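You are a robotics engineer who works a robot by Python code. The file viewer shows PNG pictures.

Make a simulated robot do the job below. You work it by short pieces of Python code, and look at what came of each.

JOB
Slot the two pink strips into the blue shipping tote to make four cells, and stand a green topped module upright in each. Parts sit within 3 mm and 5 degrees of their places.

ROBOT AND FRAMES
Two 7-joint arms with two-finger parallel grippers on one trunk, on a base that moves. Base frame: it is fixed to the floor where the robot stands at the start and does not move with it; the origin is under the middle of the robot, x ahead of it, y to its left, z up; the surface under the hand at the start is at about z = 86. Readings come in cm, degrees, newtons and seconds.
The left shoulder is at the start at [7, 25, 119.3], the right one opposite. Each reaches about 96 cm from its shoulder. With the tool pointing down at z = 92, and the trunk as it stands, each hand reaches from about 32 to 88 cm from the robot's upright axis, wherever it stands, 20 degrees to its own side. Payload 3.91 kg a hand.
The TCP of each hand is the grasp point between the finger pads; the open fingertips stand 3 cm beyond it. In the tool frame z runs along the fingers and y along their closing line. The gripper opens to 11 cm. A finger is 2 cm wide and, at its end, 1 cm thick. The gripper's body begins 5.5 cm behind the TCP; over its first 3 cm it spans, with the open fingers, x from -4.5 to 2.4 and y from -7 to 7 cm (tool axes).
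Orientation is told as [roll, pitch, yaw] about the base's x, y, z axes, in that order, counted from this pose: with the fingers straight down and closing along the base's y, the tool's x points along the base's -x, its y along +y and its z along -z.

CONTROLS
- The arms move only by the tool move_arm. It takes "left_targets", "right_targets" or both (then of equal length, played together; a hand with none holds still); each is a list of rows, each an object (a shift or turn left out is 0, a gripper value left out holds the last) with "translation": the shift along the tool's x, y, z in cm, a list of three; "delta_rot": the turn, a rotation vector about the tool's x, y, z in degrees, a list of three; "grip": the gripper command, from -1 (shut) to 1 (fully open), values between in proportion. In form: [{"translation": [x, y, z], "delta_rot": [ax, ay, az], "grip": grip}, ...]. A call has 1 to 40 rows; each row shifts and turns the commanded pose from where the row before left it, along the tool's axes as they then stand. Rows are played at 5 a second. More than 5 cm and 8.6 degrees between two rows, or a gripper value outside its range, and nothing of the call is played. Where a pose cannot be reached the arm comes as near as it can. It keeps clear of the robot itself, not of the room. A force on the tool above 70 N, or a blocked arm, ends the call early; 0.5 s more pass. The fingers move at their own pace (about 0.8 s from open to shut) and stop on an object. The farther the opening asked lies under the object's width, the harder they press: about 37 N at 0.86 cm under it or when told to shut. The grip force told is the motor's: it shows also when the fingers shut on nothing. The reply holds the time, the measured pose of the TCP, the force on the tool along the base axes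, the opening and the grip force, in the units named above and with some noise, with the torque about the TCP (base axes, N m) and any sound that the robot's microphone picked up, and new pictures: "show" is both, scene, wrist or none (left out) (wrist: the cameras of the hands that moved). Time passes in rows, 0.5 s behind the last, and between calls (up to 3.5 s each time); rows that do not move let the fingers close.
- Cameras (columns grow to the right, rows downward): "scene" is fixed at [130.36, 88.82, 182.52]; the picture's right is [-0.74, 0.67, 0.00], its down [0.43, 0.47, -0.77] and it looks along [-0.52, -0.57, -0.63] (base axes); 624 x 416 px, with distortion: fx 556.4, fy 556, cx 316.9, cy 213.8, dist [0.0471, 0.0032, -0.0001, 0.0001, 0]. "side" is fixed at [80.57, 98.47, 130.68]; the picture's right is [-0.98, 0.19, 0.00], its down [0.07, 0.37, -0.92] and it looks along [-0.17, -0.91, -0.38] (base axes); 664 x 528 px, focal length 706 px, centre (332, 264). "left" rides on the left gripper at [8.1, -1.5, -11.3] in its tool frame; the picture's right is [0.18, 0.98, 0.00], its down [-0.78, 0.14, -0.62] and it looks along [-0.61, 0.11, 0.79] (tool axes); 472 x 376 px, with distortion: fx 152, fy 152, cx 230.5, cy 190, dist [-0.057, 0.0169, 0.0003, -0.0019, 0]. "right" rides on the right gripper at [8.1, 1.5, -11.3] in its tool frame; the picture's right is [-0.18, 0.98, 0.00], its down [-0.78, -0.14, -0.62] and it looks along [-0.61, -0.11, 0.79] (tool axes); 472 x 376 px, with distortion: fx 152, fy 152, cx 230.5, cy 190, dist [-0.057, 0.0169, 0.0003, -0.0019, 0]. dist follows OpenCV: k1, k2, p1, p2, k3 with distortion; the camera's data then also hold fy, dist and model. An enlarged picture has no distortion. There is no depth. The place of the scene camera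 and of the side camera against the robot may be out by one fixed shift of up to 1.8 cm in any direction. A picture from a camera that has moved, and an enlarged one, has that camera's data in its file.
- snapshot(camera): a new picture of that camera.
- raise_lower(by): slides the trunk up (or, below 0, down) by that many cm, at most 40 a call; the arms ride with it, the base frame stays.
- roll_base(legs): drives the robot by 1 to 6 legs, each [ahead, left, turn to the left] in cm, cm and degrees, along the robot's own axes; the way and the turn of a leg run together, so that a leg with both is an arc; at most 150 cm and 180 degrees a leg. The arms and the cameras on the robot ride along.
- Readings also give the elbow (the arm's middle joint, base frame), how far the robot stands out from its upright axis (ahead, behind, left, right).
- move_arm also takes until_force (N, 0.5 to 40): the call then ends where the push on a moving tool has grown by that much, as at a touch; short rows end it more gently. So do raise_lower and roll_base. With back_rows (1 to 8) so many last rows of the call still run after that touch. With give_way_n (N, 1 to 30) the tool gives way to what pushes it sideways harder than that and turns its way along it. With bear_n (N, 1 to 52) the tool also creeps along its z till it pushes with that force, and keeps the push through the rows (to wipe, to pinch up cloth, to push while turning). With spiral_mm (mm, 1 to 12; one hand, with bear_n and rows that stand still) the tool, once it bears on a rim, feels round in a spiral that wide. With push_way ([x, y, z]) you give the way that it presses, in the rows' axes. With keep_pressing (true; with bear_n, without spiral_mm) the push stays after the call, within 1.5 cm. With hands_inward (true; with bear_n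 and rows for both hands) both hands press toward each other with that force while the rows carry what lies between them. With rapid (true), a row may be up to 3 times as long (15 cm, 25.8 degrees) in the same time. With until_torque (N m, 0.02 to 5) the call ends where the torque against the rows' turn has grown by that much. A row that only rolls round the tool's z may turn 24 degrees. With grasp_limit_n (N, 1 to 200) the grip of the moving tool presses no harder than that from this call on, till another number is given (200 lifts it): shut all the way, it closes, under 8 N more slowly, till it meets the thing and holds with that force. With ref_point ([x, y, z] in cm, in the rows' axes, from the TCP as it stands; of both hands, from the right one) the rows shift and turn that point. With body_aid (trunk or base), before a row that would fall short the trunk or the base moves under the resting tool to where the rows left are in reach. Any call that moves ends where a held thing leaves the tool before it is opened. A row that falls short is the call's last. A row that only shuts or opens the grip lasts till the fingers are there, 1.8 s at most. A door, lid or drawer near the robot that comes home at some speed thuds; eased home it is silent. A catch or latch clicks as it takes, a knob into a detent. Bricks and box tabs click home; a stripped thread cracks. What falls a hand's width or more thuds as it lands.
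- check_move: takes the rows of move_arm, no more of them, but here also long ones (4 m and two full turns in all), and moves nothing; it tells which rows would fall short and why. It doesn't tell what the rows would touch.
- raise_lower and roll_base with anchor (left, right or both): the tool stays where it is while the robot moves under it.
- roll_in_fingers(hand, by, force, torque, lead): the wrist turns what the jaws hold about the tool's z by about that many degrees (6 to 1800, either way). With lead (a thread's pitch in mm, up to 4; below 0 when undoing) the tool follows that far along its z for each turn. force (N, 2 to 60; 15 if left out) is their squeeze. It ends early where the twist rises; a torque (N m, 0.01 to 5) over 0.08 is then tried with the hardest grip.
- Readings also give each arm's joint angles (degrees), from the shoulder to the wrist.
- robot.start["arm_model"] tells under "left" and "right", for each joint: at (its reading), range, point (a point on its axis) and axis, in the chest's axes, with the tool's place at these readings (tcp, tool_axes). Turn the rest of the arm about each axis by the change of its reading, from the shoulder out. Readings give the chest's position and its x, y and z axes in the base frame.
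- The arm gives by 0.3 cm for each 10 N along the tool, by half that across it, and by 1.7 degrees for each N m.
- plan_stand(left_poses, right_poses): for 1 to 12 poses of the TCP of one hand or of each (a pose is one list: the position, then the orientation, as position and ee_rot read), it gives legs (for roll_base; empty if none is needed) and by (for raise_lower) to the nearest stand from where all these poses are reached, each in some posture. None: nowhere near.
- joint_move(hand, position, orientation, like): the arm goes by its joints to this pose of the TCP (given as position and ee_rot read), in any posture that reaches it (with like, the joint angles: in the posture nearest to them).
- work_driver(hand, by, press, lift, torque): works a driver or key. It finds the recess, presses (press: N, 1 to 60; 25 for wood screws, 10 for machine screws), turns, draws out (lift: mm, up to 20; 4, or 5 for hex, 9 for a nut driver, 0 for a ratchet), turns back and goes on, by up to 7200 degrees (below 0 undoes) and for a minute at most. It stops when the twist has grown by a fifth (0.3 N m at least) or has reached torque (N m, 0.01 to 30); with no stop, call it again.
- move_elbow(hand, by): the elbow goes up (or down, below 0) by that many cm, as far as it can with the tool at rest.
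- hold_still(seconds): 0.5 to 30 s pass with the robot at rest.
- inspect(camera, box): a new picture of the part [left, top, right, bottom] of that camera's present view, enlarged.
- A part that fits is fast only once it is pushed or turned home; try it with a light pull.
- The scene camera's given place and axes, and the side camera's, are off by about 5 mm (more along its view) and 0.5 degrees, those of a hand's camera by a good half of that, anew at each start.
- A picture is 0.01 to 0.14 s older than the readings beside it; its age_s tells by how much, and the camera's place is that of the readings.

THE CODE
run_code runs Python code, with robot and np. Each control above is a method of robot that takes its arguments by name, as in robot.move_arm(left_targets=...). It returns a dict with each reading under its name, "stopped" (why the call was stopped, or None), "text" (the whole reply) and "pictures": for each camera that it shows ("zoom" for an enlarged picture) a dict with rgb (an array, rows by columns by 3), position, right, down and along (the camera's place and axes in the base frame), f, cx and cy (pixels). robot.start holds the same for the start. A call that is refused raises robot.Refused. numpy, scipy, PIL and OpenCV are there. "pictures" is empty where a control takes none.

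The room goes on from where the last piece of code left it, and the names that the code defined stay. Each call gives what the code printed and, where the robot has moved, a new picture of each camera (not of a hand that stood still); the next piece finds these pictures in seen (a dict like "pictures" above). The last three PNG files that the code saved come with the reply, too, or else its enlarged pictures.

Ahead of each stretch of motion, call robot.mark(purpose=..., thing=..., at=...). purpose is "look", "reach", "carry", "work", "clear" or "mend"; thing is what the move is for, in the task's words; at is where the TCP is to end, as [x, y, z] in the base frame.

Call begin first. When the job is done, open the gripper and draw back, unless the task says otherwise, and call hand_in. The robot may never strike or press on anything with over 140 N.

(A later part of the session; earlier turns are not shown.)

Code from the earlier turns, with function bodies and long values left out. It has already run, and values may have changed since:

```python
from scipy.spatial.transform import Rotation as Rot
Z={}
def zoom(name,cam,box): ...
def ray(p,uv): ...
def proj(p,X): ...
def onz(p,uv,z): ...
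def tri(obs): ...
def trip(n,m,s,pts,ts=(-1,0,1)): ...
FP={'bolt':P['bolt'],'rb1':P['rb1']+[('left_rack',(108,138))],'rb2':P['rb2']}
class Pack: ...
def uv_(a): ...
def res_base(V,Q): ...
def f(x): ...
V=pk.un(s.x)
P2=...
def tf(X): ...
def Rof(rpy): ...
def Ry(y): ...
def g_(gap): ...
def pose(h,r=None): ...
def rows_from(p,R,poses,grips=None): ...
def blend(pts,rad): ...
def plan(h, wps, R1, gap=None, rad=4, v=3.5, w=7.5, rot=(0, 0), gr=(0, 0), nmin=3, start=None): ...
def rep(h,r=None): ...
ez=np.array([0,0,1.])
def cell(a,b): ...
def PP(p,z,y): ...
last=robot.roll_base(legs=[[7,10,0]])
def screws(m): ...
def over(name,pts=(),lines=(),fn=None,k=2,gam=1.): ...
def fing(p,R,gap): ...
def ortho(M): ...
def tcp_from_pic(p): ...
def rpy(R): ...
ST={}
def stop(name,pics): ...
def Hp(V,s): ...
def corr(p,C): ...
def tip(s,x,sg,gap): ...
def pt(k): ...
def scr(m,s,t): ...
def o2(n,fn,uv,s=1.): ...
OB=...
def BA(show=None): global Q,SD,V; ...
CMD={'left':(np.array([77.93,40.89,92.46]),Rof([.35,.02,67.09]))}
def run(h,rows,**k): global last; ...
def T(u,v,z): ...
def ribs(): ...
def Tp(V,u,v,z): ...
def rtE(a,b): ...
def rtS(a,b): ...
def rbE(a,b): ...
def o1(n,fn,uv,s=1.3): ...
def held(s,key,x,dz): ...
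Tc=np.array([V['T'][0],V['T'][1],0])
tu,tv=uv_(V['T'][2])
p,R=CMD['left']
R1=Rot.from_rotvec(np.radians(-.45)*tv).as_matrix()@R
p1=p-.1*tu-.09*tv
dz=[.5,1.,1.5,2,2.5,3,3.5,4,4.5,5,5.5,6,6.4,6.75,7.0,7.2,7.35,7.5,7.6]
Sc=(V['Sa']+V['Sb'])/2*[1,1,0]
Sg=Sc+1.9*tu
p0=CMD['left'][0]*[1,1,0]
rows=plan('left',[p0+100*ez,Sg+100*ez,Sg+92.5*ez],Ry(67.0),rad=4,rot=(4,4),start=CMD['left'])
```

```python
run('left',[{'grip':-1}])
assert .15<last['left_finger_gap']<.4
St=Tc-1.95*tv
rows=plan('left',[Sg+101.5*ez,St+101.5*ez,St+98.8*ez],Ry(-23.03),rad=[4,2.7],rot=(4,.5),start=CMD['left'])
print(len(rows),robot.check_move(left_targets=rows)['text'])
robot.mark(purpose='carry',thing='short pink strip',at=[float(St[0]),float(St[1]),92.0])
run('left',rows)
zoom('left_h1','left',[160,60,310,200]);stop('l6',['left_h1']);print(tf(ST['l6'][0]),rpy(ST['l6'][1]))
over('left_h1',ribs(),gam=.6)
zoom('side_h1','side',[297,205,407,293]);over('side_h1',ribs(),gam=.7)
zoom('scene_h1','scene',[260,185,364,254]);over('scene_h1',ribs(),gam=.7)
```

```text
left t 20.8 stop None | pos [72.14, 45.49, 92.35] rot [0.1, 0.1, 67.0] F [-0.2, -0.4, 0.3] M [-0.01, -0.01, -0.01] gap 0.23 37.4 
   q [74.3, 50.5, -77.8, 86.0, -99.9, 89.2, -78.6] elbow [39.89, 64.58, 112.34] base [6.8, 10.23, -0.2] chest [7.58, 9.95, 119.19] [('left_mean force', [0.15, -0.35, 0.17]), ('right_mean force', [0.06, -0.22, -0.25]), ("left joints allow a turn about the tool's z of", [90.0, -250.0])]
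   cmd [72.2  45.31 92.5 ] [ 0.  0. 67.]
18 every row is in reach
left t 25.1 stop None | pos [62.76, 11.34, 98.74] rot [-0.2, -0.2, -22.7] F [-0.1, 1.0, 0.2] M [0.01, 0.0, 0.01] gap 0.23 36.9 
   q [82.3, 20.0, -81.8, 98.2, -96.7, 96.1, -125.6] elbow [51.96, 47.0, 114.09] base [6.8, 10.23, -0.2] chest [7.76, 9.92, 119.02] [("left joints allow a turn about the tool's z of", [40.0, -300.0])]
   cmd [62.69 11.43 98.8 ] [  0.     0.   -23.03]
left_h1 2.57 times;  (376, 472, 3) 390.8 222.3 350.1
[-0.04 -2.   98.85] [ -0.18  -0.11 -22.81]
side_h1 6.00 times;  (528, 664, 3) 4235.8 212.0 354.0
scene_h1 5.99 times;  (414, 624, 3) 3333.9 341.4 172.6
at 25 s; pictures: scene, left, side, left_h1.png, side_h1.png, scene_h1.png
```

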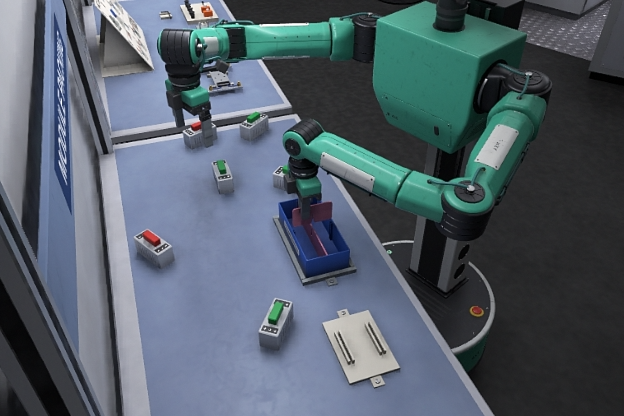

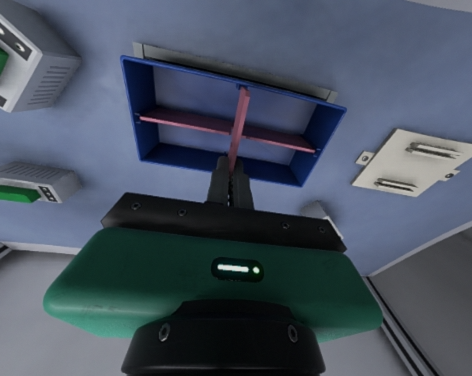

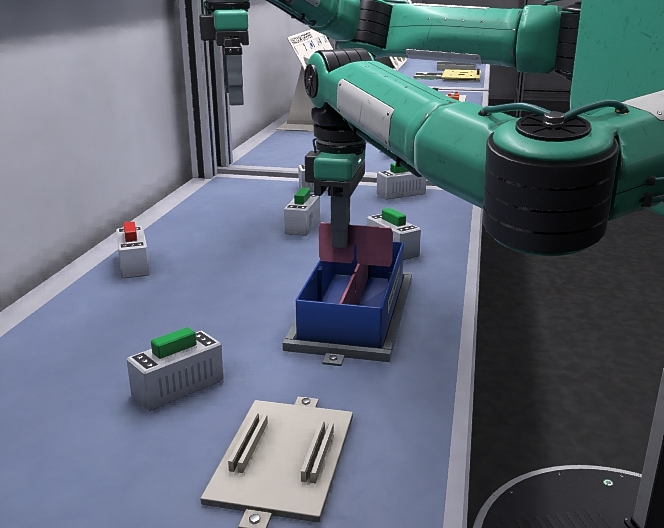

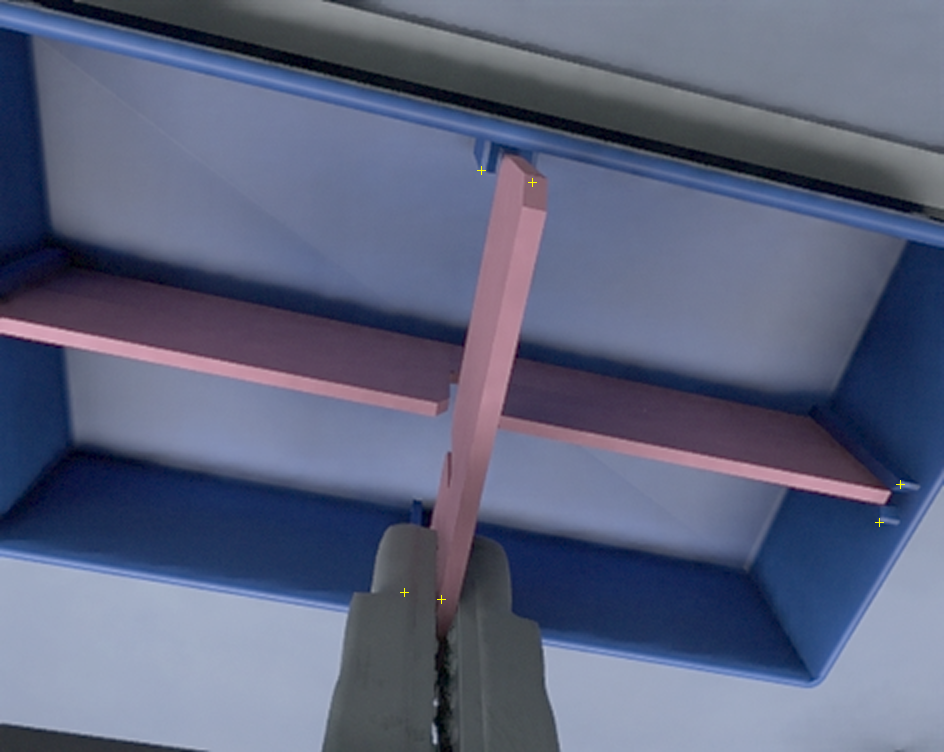

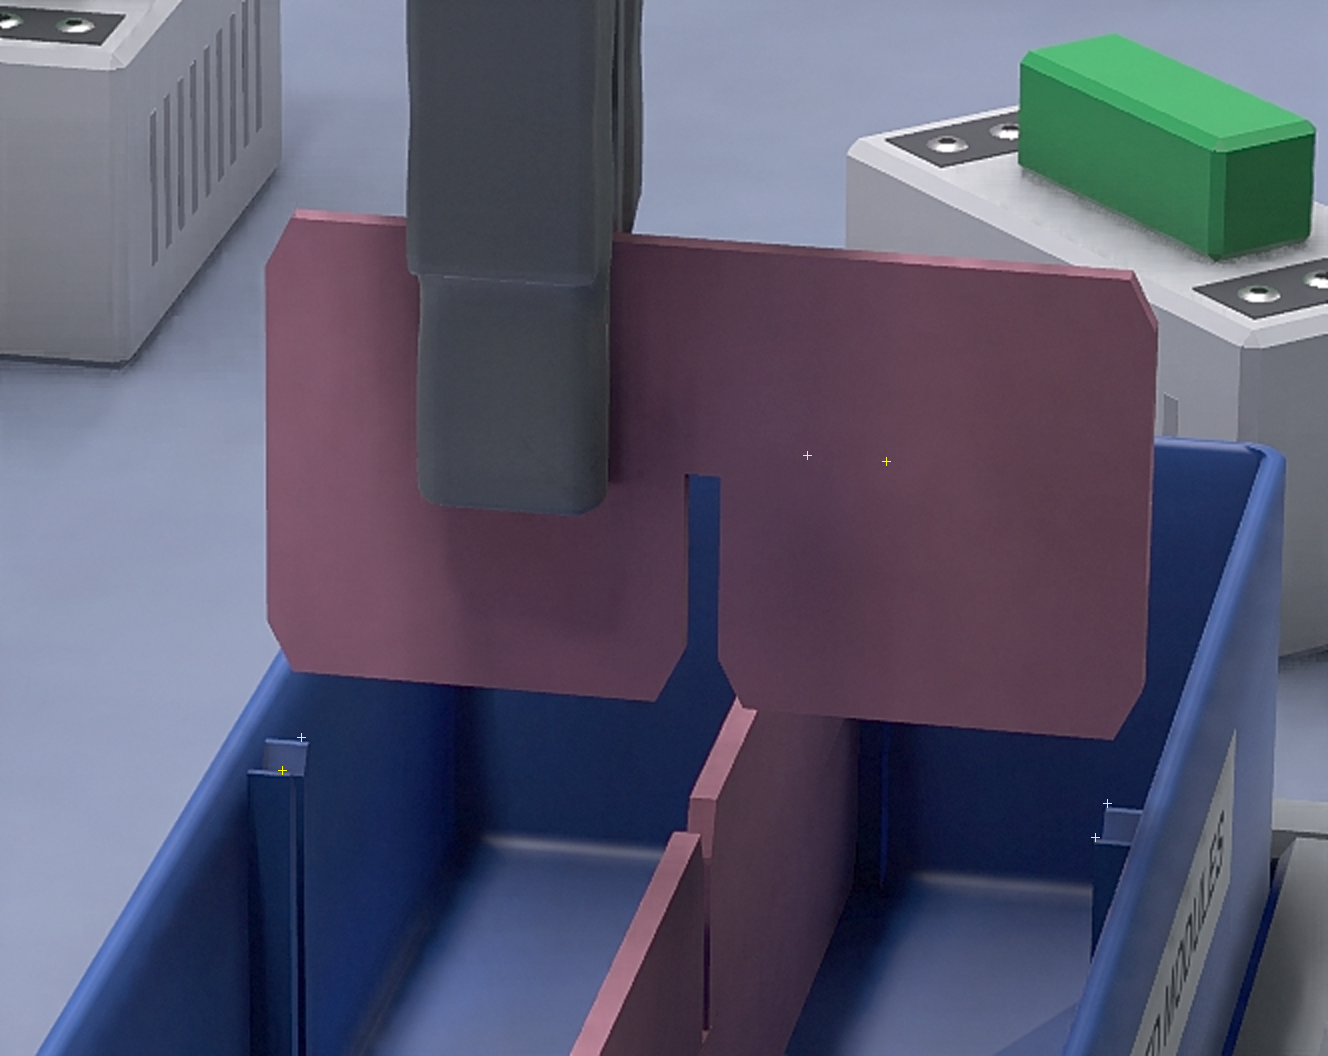

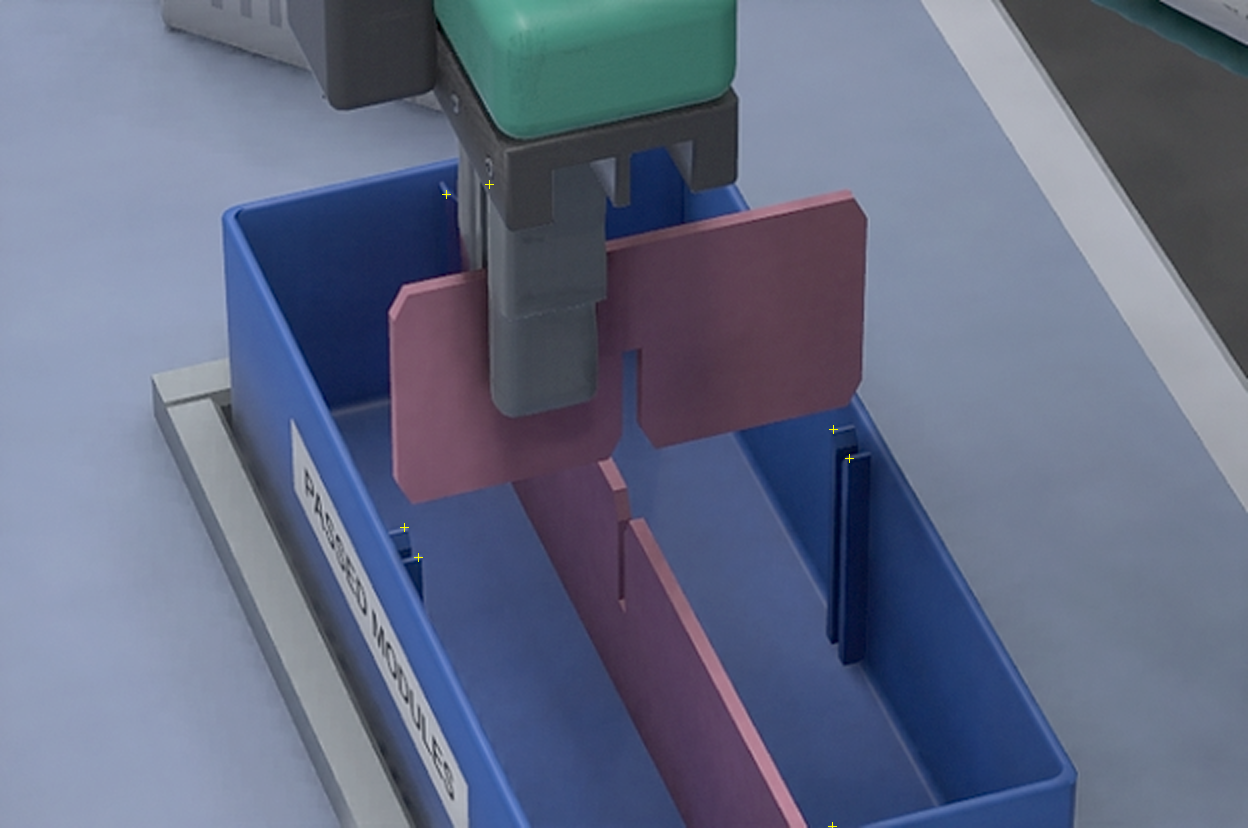

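```python
Q={n:corr(p,V) for n,p in Z.items()}
def t2(*obs):
    X,r=tri([(corr(Z[n],V),(np.array(uv)+.5)/2) for n,uv in obs]);return tf(X),np.array(r)
for k,a,b in [('top-',(296,218),(405,293)),('top+',(1132,280),(854,198)),('bot-',(293,670),(413,503)),('bot+',(1115,739),(850,403)),('nb-',(656,701),(607,459)),('nb+',(745,708),(656,448)),('nt-',(685,474),(622,352)),('nt+',(720,477),(641,349)),('Ln1',(704,798),(620,489)),('Ln2',(686,832),(637,520))]:
    print(k,*t2(('side_h1',a),('scene_h1',b)))
print(t2(('side_h1',(1132,275)),('scene_h1',(852,194)),('left_h1',(534,209))))
```

```text
top- [-0.11 -4.63 98.7 ] [0.01 0.01]
top+ [ 0.01  4.85 98.7 ] [0. 0.]
bot- [ 0.05 -4.65 93.27] [0.01 0.01]
bot+ [ 0.02  4.86 93.24] [0.03 0.03]
nb- [-0.04 -0.44 93.2 ] [0. 0.]
nb+ [ 0.01  0.61 93.23] [0.01 0.01]
nt- [ 0.02 -0.12 96.02] [0. 0.]
nt+ [ 0.05  0.28 96.02] [0.01 0.01]
Ln1 [-0.59  0.03 91.81] [0. 0.]
Ln2 [ 0.5   0.02 91.85] [0. 0.]
(array([-0.06,  4.84, 98.74]), array([0.01, 0.01, 0.01]))
at 25 s; pictures: none, as the robot has not moved
```

```python
p,R=CMD['left'];R1=Rot.from_rotvec(np.radians(-.15)*ez).as_matrix()@R;p1=p+.08*tu-.07*tv
dz=[.5,1.,1.5,2,2.5,3,3.5,4,4.5,5,5.5,6,6.35,6.6,6.8,6.95,7.1,7.2,7.3]
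rows=rows_from(p,R,[(p1-d*ez,R1) for d in dz])
robot.mark(purpose='work',thing='short pink strip into the tote slots',at=[float(p1[0]),float(p1[1]),91.9])
run('left',rows,until_force=7)
CMD['left']=(np.array([p1[0],p1[1],last['left_position'][2]]),R1)
chk=[T(0,v,91.82) for v in(-4.74,0,4.74)]
zoom('side_i1','side',[297,225,407,313]);over('side_i1',chk,gam=.7)
zoom('left_i1','left',[160,60,310,200]);over('left_i1',chk,gam=.6);print(tcp_from_pic(Z['left_i1'])[0])
```

```text
left t 29.6 stop stopped in row 19 (left hand): the force on the tool changed by as much as was asked; the commanded pose now lies on the row's line, as far along as the tool got | pos [62.75, 11.51, 92.0] rot [-0.2, 0.0, -23.2] F [-0.8, -1.0, 1.0] M [-0.01, 0.01, 0.0] gap 0.23 36.7 
   q [77.3, 20.1, -85.7, 96.6, -102.0, 91.0, -127.4] elbow [51.43, 47.12, 110.76] base [6.8, 10.23, -0.2] chest [7.75, 9.92, 119.01] [("left joints allow a turn about the tool's z of", [40.0, -310.0]), ('stopped in row 19 (left hand)', "the force on the tool changed by as much as was asked; the commanded pose now lies on the row's line, as far along as the tool got")]
   cmd [62.79 11.47 91.5 ] [  0.     0.   -23.18]
side_i1 6.00 times;  (528, 664, 3) 4235.8 212.0 234.0
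left_i1 2.57 times;  (376, 472, 3) 390.8 222.3 350.1
[62.88 11.49 91.86]
at 30 s; pictures: scene, left, side, side_i1.png, left_i1.png
```

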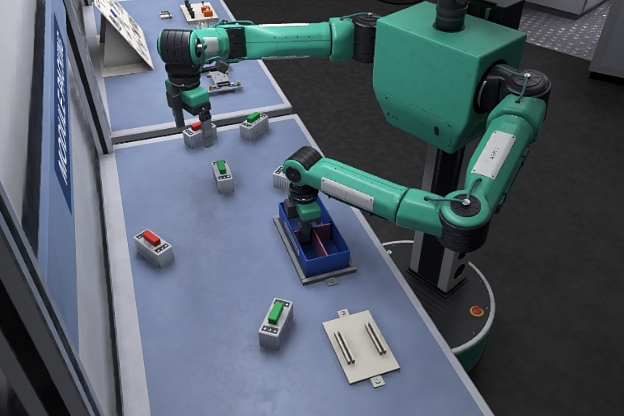

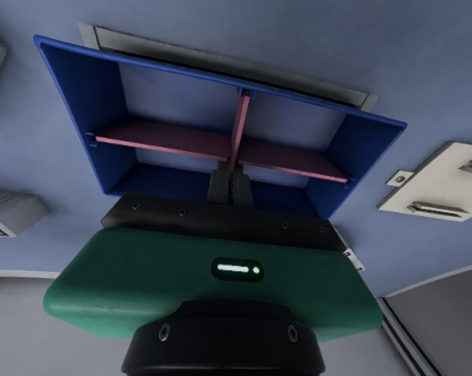

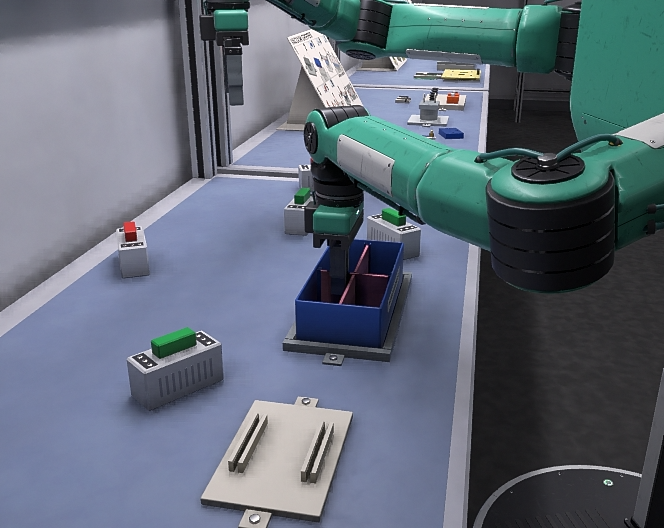

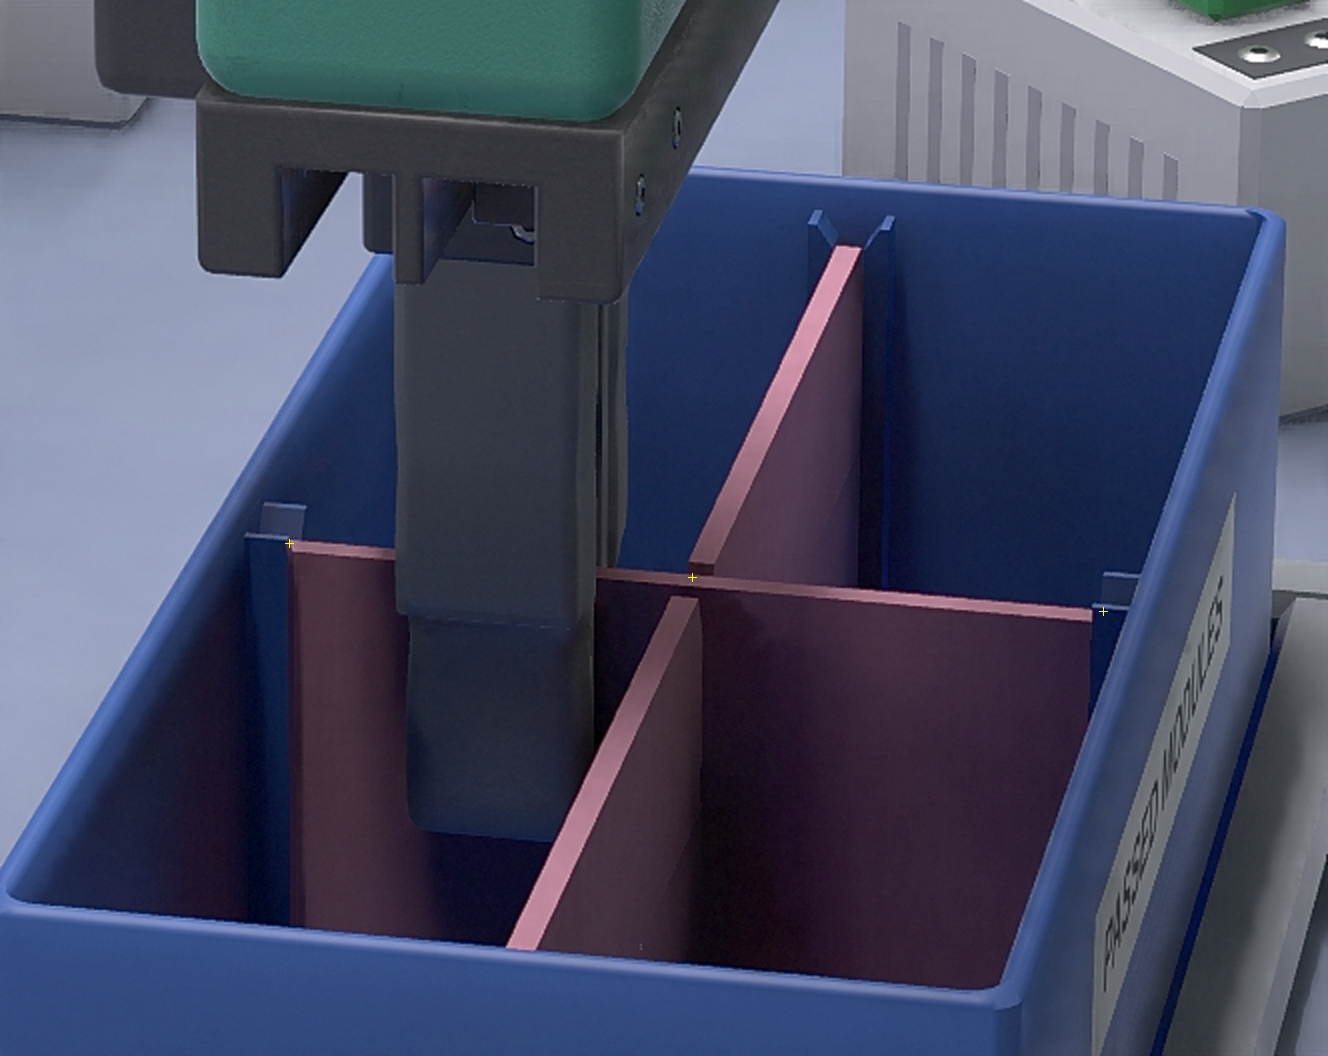

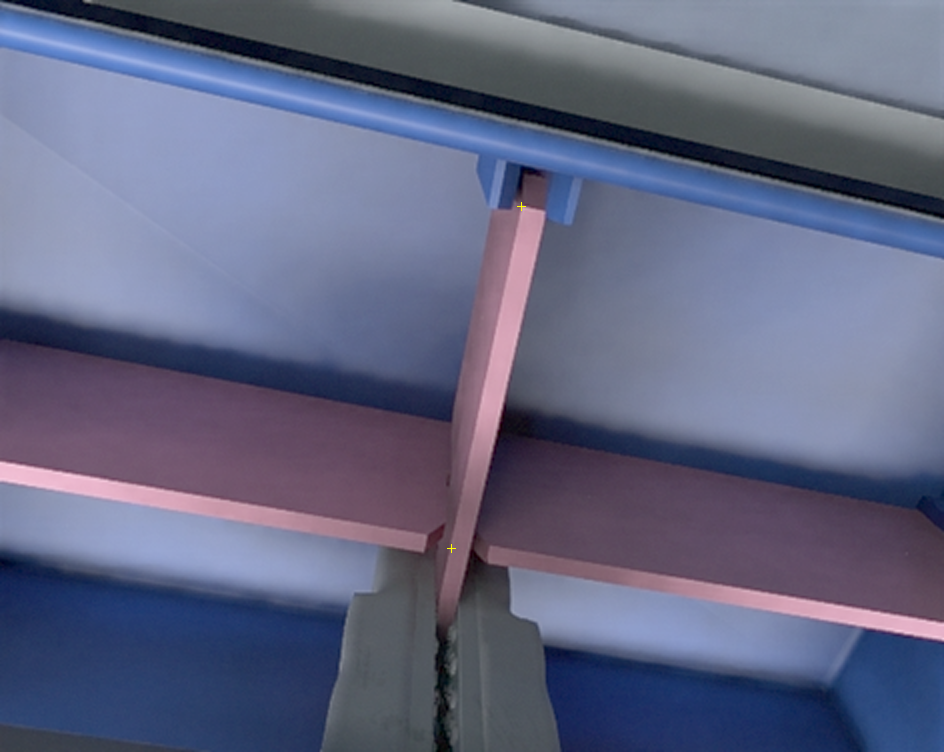

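```python
CMD['left']=(CMD['left'][0]*[1,1,0]+91.93*ez,CMD['left'][1])
p0=CMD['left'][0]*[1,1,0]
def mp(m): return np.array([V[m][0],V[m][1],0.])
m=mp('M1')
robot.mark(purpose='clear',thing='short pink strip',at=[float(x) for x in CMD['left'][0]])
run('left',[{'grip':g_(2.2)}])
rows=plan('left',[p0+101*ez,m+101*ez,m+94.4*ez],Ry(V['M1'][2]),gap=3.6,rad=[4,3.5],rot=(6,3),gr=(6,4),start=CMD['left'])
t=robot.check_move(left_targets=rows)['text'];print(len(rows),t);assert 'every row' in t
robot.mark(purpose='reach',thing='green topped module',at=[float(m[0]),float(m[1]),94.4])
run('left',rows)
zoom('left_j1','left',[160,70,310,200]);stop('l7',['left_j1']);over('left_j1',screws('M1'));print(ST['l7'][0],rpy(ST['l7'][1]))
zoom('side_j1','side',[120,300,230,388]);over('side_j1',screws('M1'),gam=.7)
```

```text
left t 30.1 stop None | pos [62.82, 11.57, 91.76] rot [-0.1, 0.1, -23.2] F [0.1, 0.1, 0.5] M [-0.01, 0.01, -0.01] gap 2.22 0.1 
   q [77.3, 20.1, -85.8, 96.5, -102.0, 91.0, -127.5] elbow [51.43, 47.12, 110.76] base [6.81, 10.23, -0.2] chest [7.77, 9.92, 119.02] [('left_mean force', [-0.1, -0.26, 0.25]), ('right_mean force', [0.17, 0.05, 0.02]), ("left joints allow a turn about the tool's z of", [40.0, -310.0])]
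   cmd [62.79 11.47 91.93] [  0.     0.   -23.18]
15 every row is in reach
left t 33.5 stop None | pos [84.99, 27.53, 94.19] rot [-0.1, 0.1, 30.2] F [0.2, 0.4, 0.1] M [-0.02, 0.01, 0.02] gap 3.53 0.0 
   q [82.0, 18.6, -81.5, 52.1, -99.6, 89.5, -116.8] elbow [52.36, 46.05, 113.83] base [6.8, 10.23, -0.2] chest [7.63, 10.01, 119.03] [("left joints allow a turn about the tool's z of", [50.0, -290.0])]
   cmd [84.96 27.43 94.4 ] [ 0.    0.   30.48]
left_j1 2.78 times;  (376, 472, 3) 422.2 221.5 347.9
[84.94 27.6  94.11] [-0.11  0.08 30.18]
side_j1 6.00 times;  (528, 664, 3) 4235.8 1274.0 -216.0
at 34 s; pictures: scene, left, side, left_j1.png, side_j1.png
```

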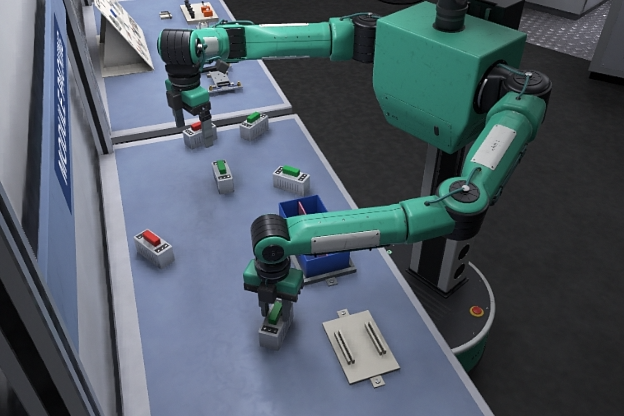

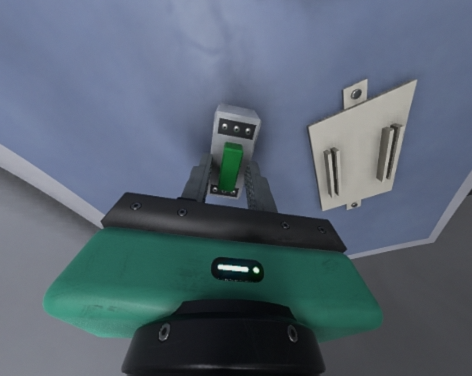

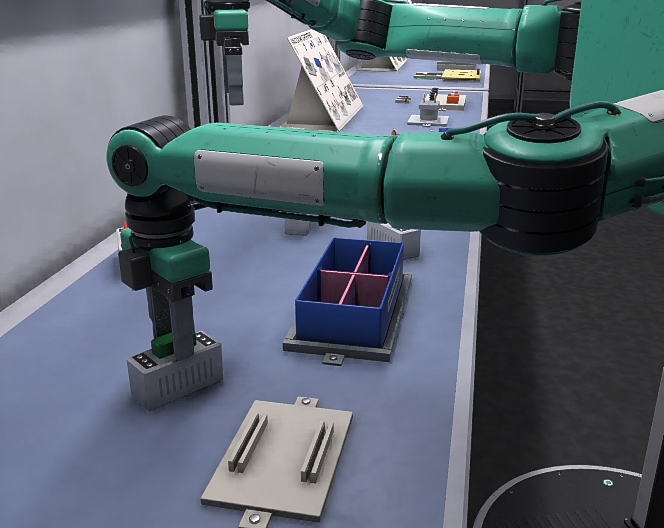

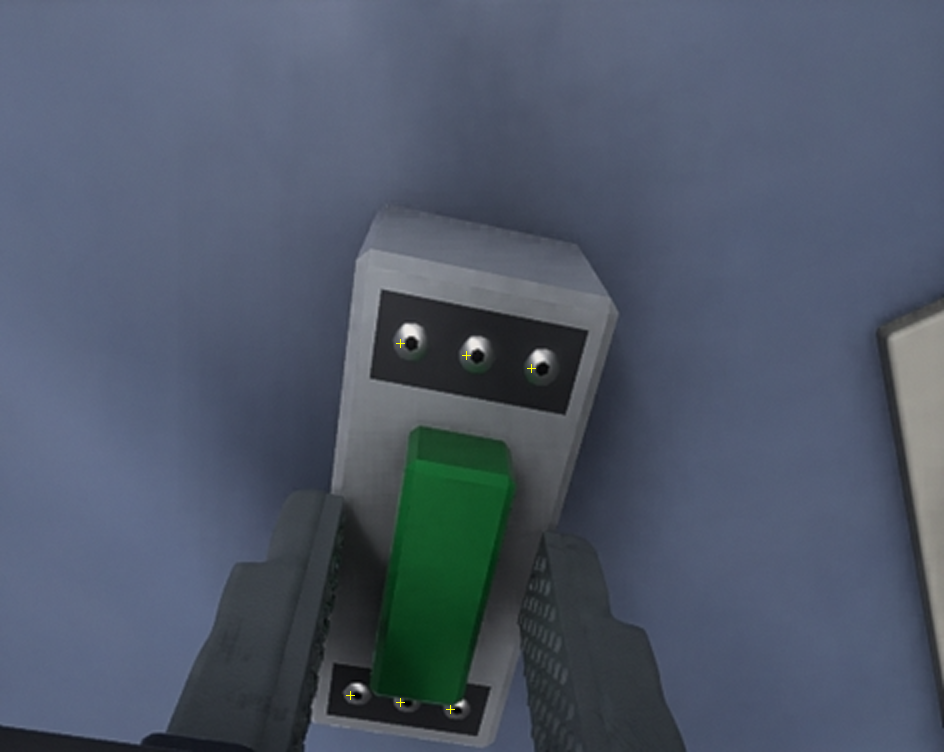

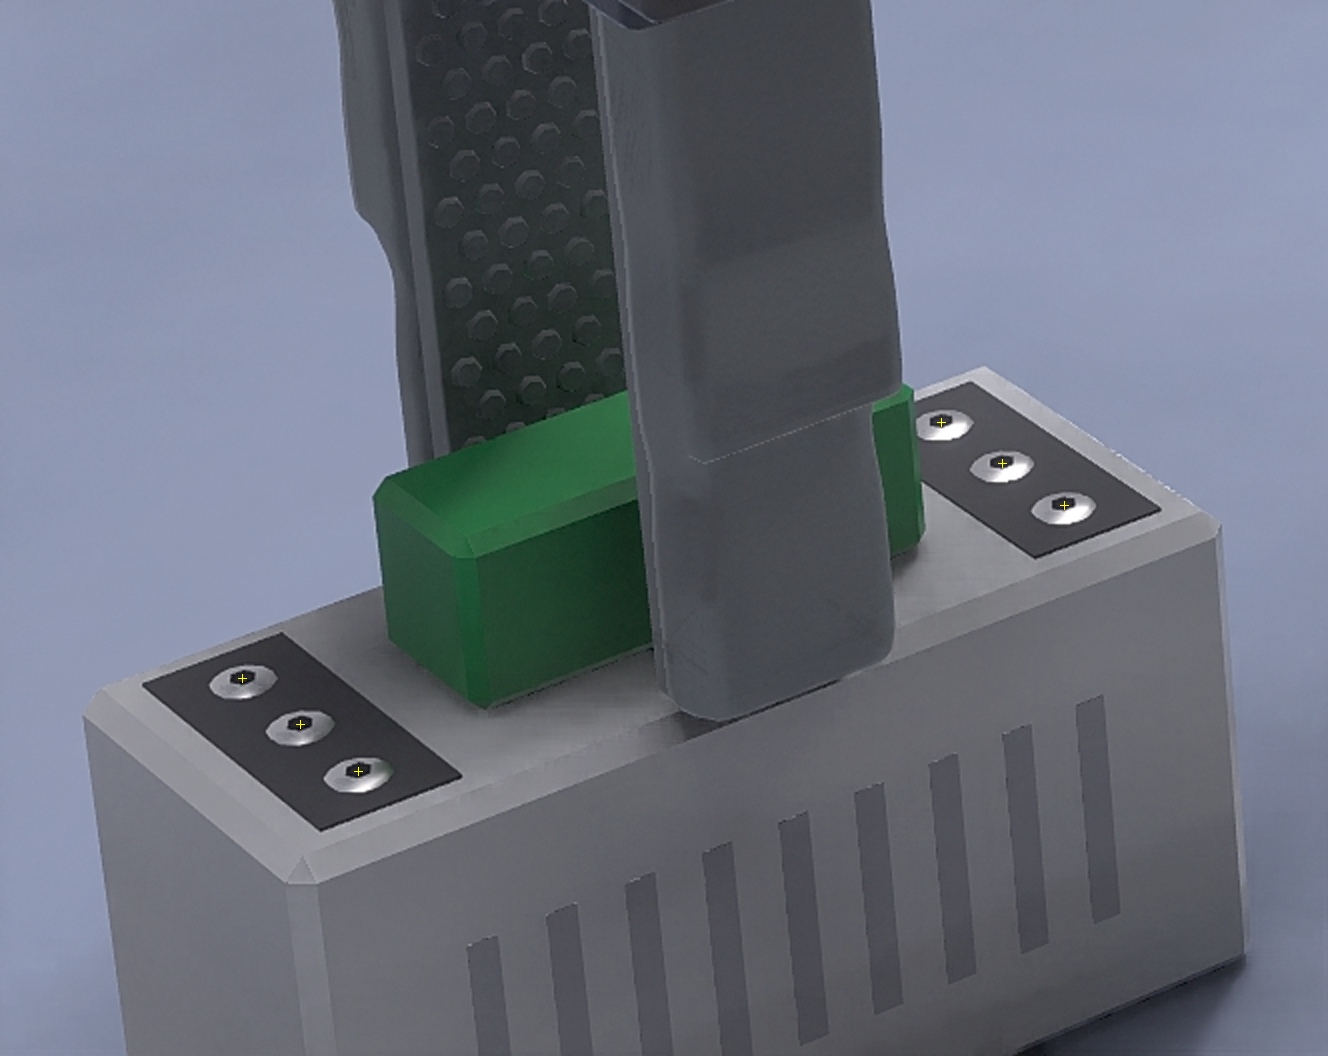

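```python
for n,uv in[('left_e3',(104,268)),('left_e3',(730,381)),('left_e2',(302,246)),('left_e2',(268,400)),]: print(tf(onz(corr(Z[n],V),np.array(uv)/2,V['Tg'][3])))
def cell(a,b): return Tc+a*5.67*tu+b*2.67*tv
run('left',[{'grip':-1}])
assert 1.2<last['left_finger_gap']<2.2
c=cell(1,-1)
rows=plan('left',[m+104*ez,c+104*ez,c+101.6*ez],Ry(67.1),rad=[4,2.4],rot=(3,.5),start=CMD['left'])
t=robot.check_move(left_targets=rows)['text'];print(len(rows),t);assert 'every row' in t
robot.mark(purpose='carry',thing='green topped module',at=[float(c[0]),float(c[1]),94.6])
run('left',rows)
def cellbox(a,b,z): 
    c=cell(a,b)+z*ez;q=[c+i*4.85*tu+j*2.12*tv for i,j in((1,1),(1,-1),(-1,-1),(-1,1))];return [(q[i],q[(i+1)%4]) for i in range(4)]
def cscr(a,b,z): return [cell(a,b)+z*ez+s*3.71*tu+t*1.1*tv for s in(-1,1) for t in(-1,0,1)]
zs=last['left_position'][2]-3.15
zoom('left_k1','left',[160,70,310,200]);stop('l8',['left_k1']);over('left_k1',cscr(1,-1,zs)+ribs(),gam=.7);print(tf(ST['l8'][0]),rpy(ST['l8'][1]))
zoom('side_k1','side',[275,225,385,313]);over('side_k1',cscr(1,-1,zs),gam=.7)
zoom('scene_k1','scene',[260,205,364,274]);over('scene_k1',cscr(1,-1,zs),gam=.7)
```

```text
[-0.47 -5.18 92.15]
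[-0.49  5.12 92.15]
[-11.19  -0.49  92.15]
[-10.13  -0.56  92.15]
left t 35.0 stop None | pos [84.9, 27.47, 94.22] rot [0.0, 0.1, 30.2] F [0.0, 0.6, -0.6] M [0.1, -0.01, -0.01] gap 1.72 37.2 
   q [82.0, 18.5, -81.6, 52.2, -99.6, 89.7, -116.7] elbow [52.36, 46.05, 113.83] base [6.81, 10.23, -0.2] chest [7.63, 10.01, 119.03] [('left_mean force', [-0.31, 0.57, 0.23]), ('right_mean force', [-0.02, -0.01, -0.05]), ("left joints allow a turn about the tool's z of", [50.0, -290.0])]
   cmd [84.96 27.43 94.4 ] [ 0.    0.   30.48]
12 every row is in reach
left t 37.8 stop None | pos [65.55, 16.3, 101.5] rot [0.0, 0.2, 66.8] F [0.7, -0.9, -1.7] M [-0.03, 0.05, 0.02] gap 1.72 37.0 
   q [82.5, 24.7, -77.5, 96.6, -95.9, 99.8, -42.7] elbow [50.92, 50.15, 114.44] base [6.81, 10.23, -0.2] chest [7.6, 10.01, 119.02] [("left joints allow a turn about the tool's z of", [130.0, -210.0])]
   cmd [ 65.58  16.36 101.6 ] [ 0.   0.  67.1]
left_k1 2.78 times;  (376, 472, 3) 422.2 221.5 347.9
[  5.67  -2.56 101.63] [ 0.05  0.09 66.82]
side_k1 6.00 times;  (528, 664, 3) 4235.8 344.0 234.0
scene_k1 6.00 times;  (414, 624, 3) 3337.9 341.4 52.6
at 38 s; pictures: scene, left, side, left_k1.png, side_k1.png, scene_k1.png
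```

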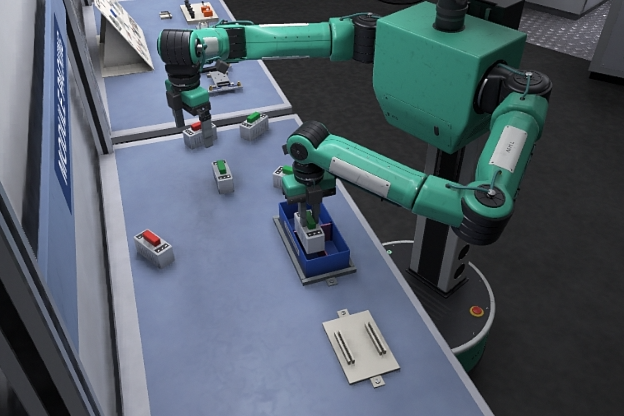

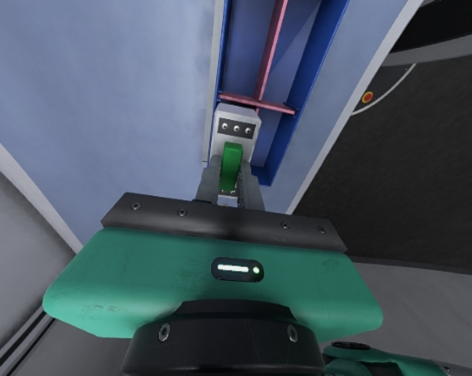

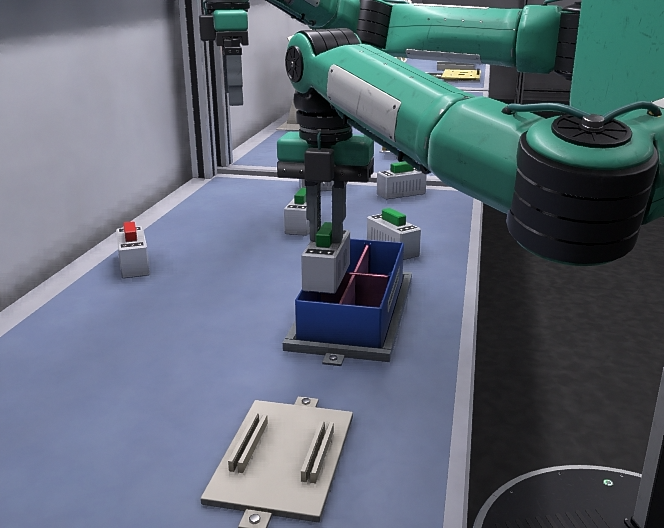

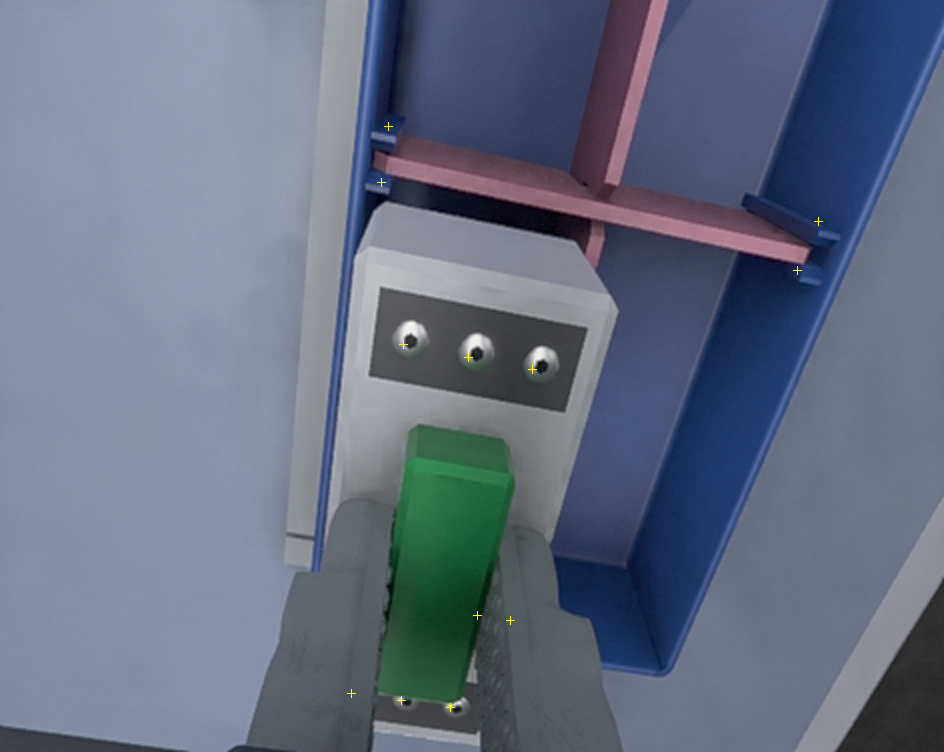

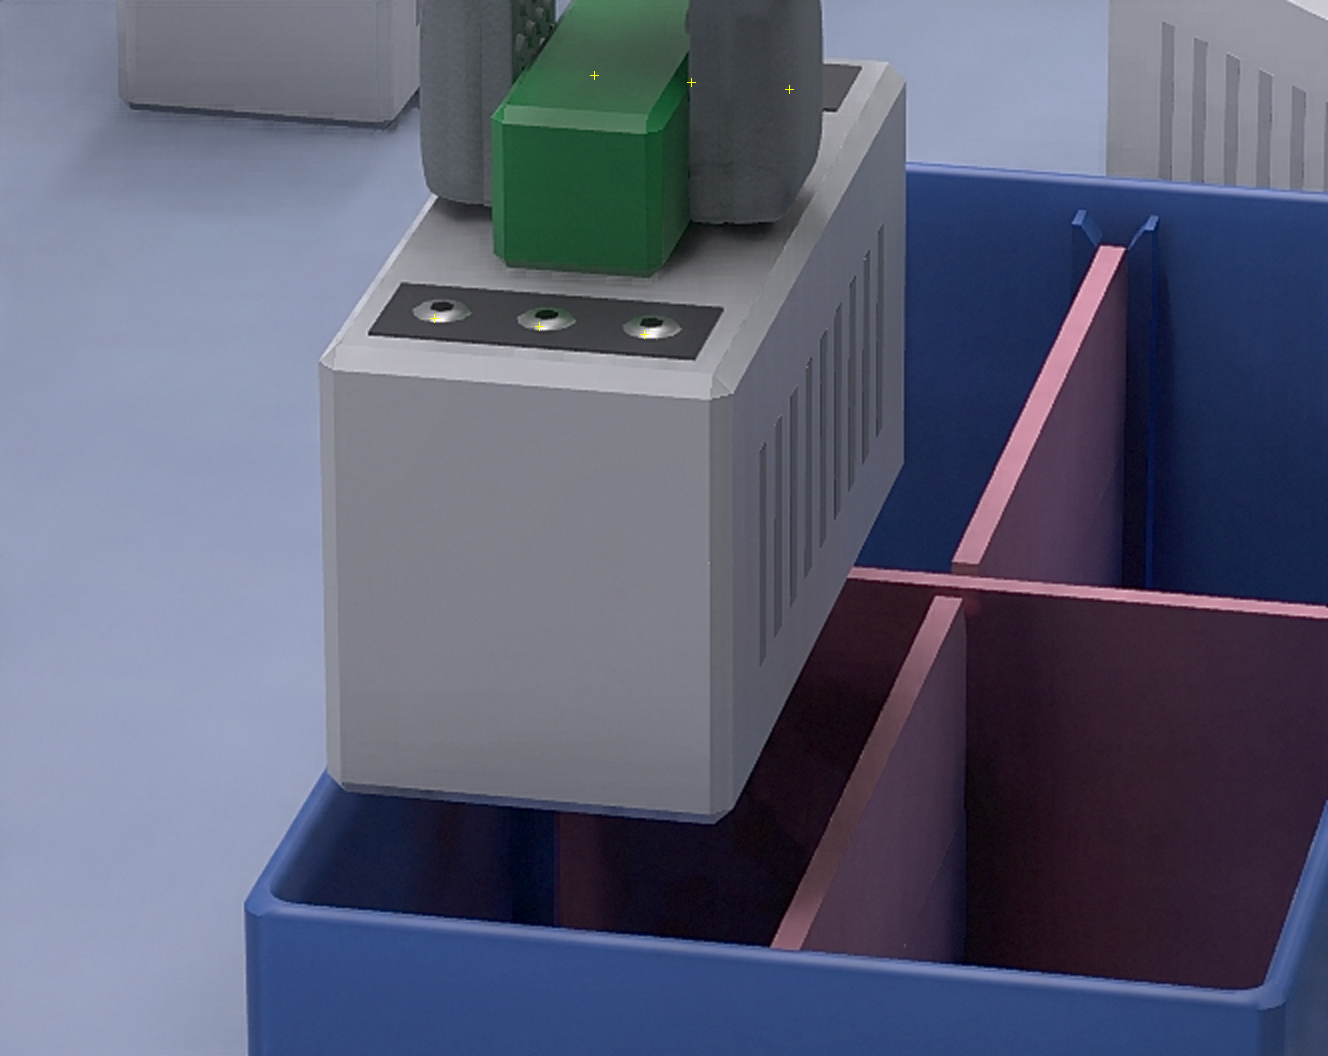

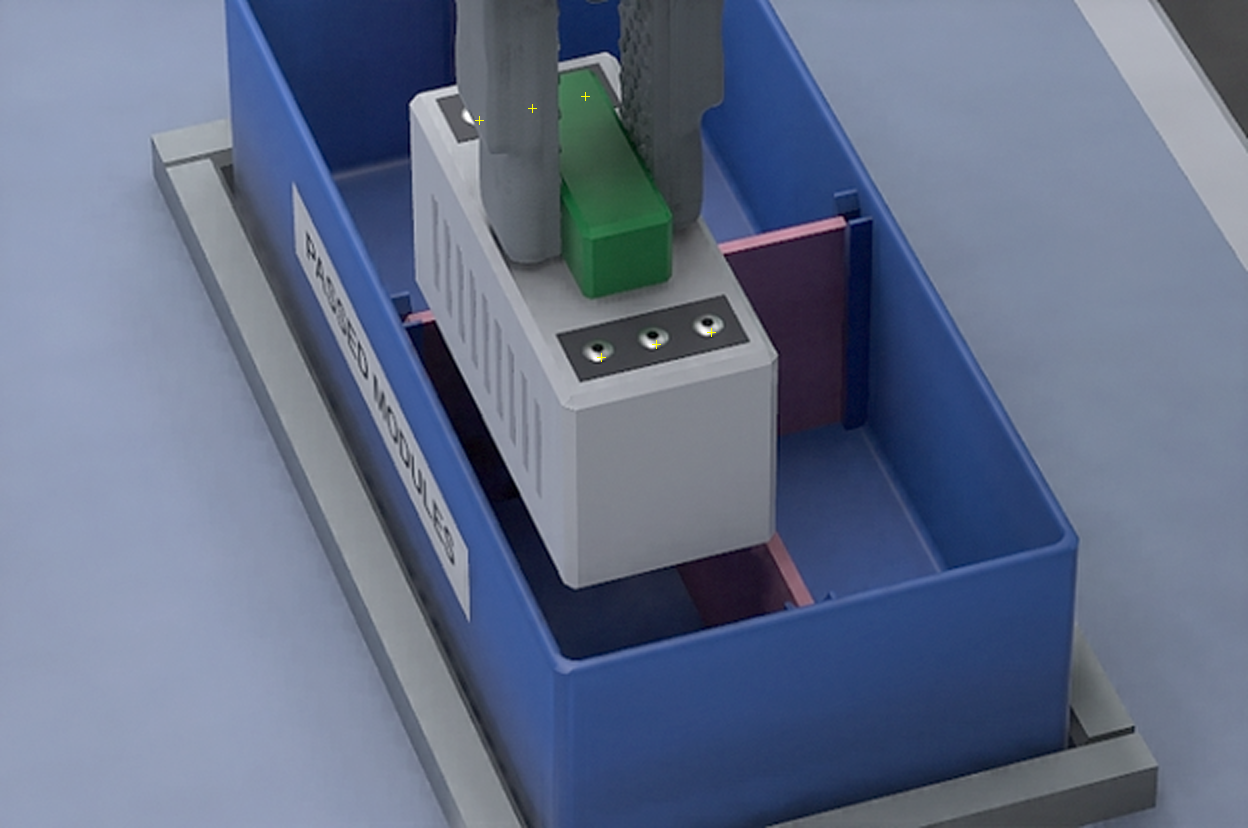

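```python
X=np.array([t2(('side_k1',a),('scene_k1',b))[0] for a,b in zip([(442,306),(546,314),(651,322)],[(597,348),(652,335),(707,323)])]);print(X)
print(t2(('side_k1',(715,822)),('scene_k1',(768,542))),t2(('side_k1',(345,790)),('scene_k1',(576,587))))
e=X.mean(0)-[9.38,-2.67,0];print(e);assert np.abs(e[:2]).max()<.45
def lower(h,du,dv,drop,dyaw=0,F=4):
    p,R=CMD[h];R1=Rot.from_rotvec(np.radians(dyaw)*ez).as_matrix()@R;p1=p+du*tu+dv*tv
    n=int(np.ceil((drop-.9)/.5));dz=list(np.linspace(0,drop-.9,n+1)[1:])+[drop+d for d in(-.55,-.3,-.1,.05,.2,.3,.4,.5)]
    run(h,rows_from(p,R,[(p1-d*ez,R1) for d in dz]),until_force=F)
    if last['stopped']: CMD[h]=(np.array([p1[0],p1[1],last[h+'_position'][2]]),R1)
lower('left',-e[0],-e[1],e[2]-91.38)
zoom('side_l1','side',[275,245,385,333]);over('side_l1',cscr(1,-1,91.38),gam=.7)
zoom('left_l1','left',[160,70,310,200]);over('left_l1',cscr(1,-1,91.38)+ribs(),gam=.7)
```

```text
[[ 9.13 -3.76 98.38]
 [ 9.13 -2.66 98.38]
 [ 9.15 -1.56 98.39]]
(array([10.22, -0.66, 93.34]), array([0., 0.])) (array([10.19, -4.59, 93.33]), array([0.01, 0.01]))
[-0.24  0.01 98.38]
left t 42.0 stop stopped in row 18 (left hand): the force on the tool changed by as much as was asked; the commanded pose now lies on the row's line, as far along as the tool got | pos [65.48, 16.58, 94.57] rot [0.0, 0.1, 67.2] F [-0.4, 0.6, 0.3] M [-0.02, 0.01, -0.01] gap 1.72 36.9 
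   q [77.3, 25.4, -80.9, 96.0, -101.1, 94.5, -43.5] elbow [50.12, 50.47, 111.07] base [6.8, 10.23, -0.2] chest [7.7, 9.94, 118.97] [("left joints allow a turn about the tool's z of", [120.0, -220.0]), ('stopped in row 18 (left hand)', "the force on the tool changed by as much as was asked; the commanded pose now lies on the row's line, as far along as the tool got")]
   cmd [65.68 16.58 94.1 ] [ 0.   0.  67.1]
side_l1 6.00 times;  (528, 664, 3) 4235.8 344.0 114.0
left_l1 2.78 times;  (376, 472, 3) 422.2 221.5 347.9
at 42 s; pictures: scene, left, side, side_l1.png, left_l1.png
```

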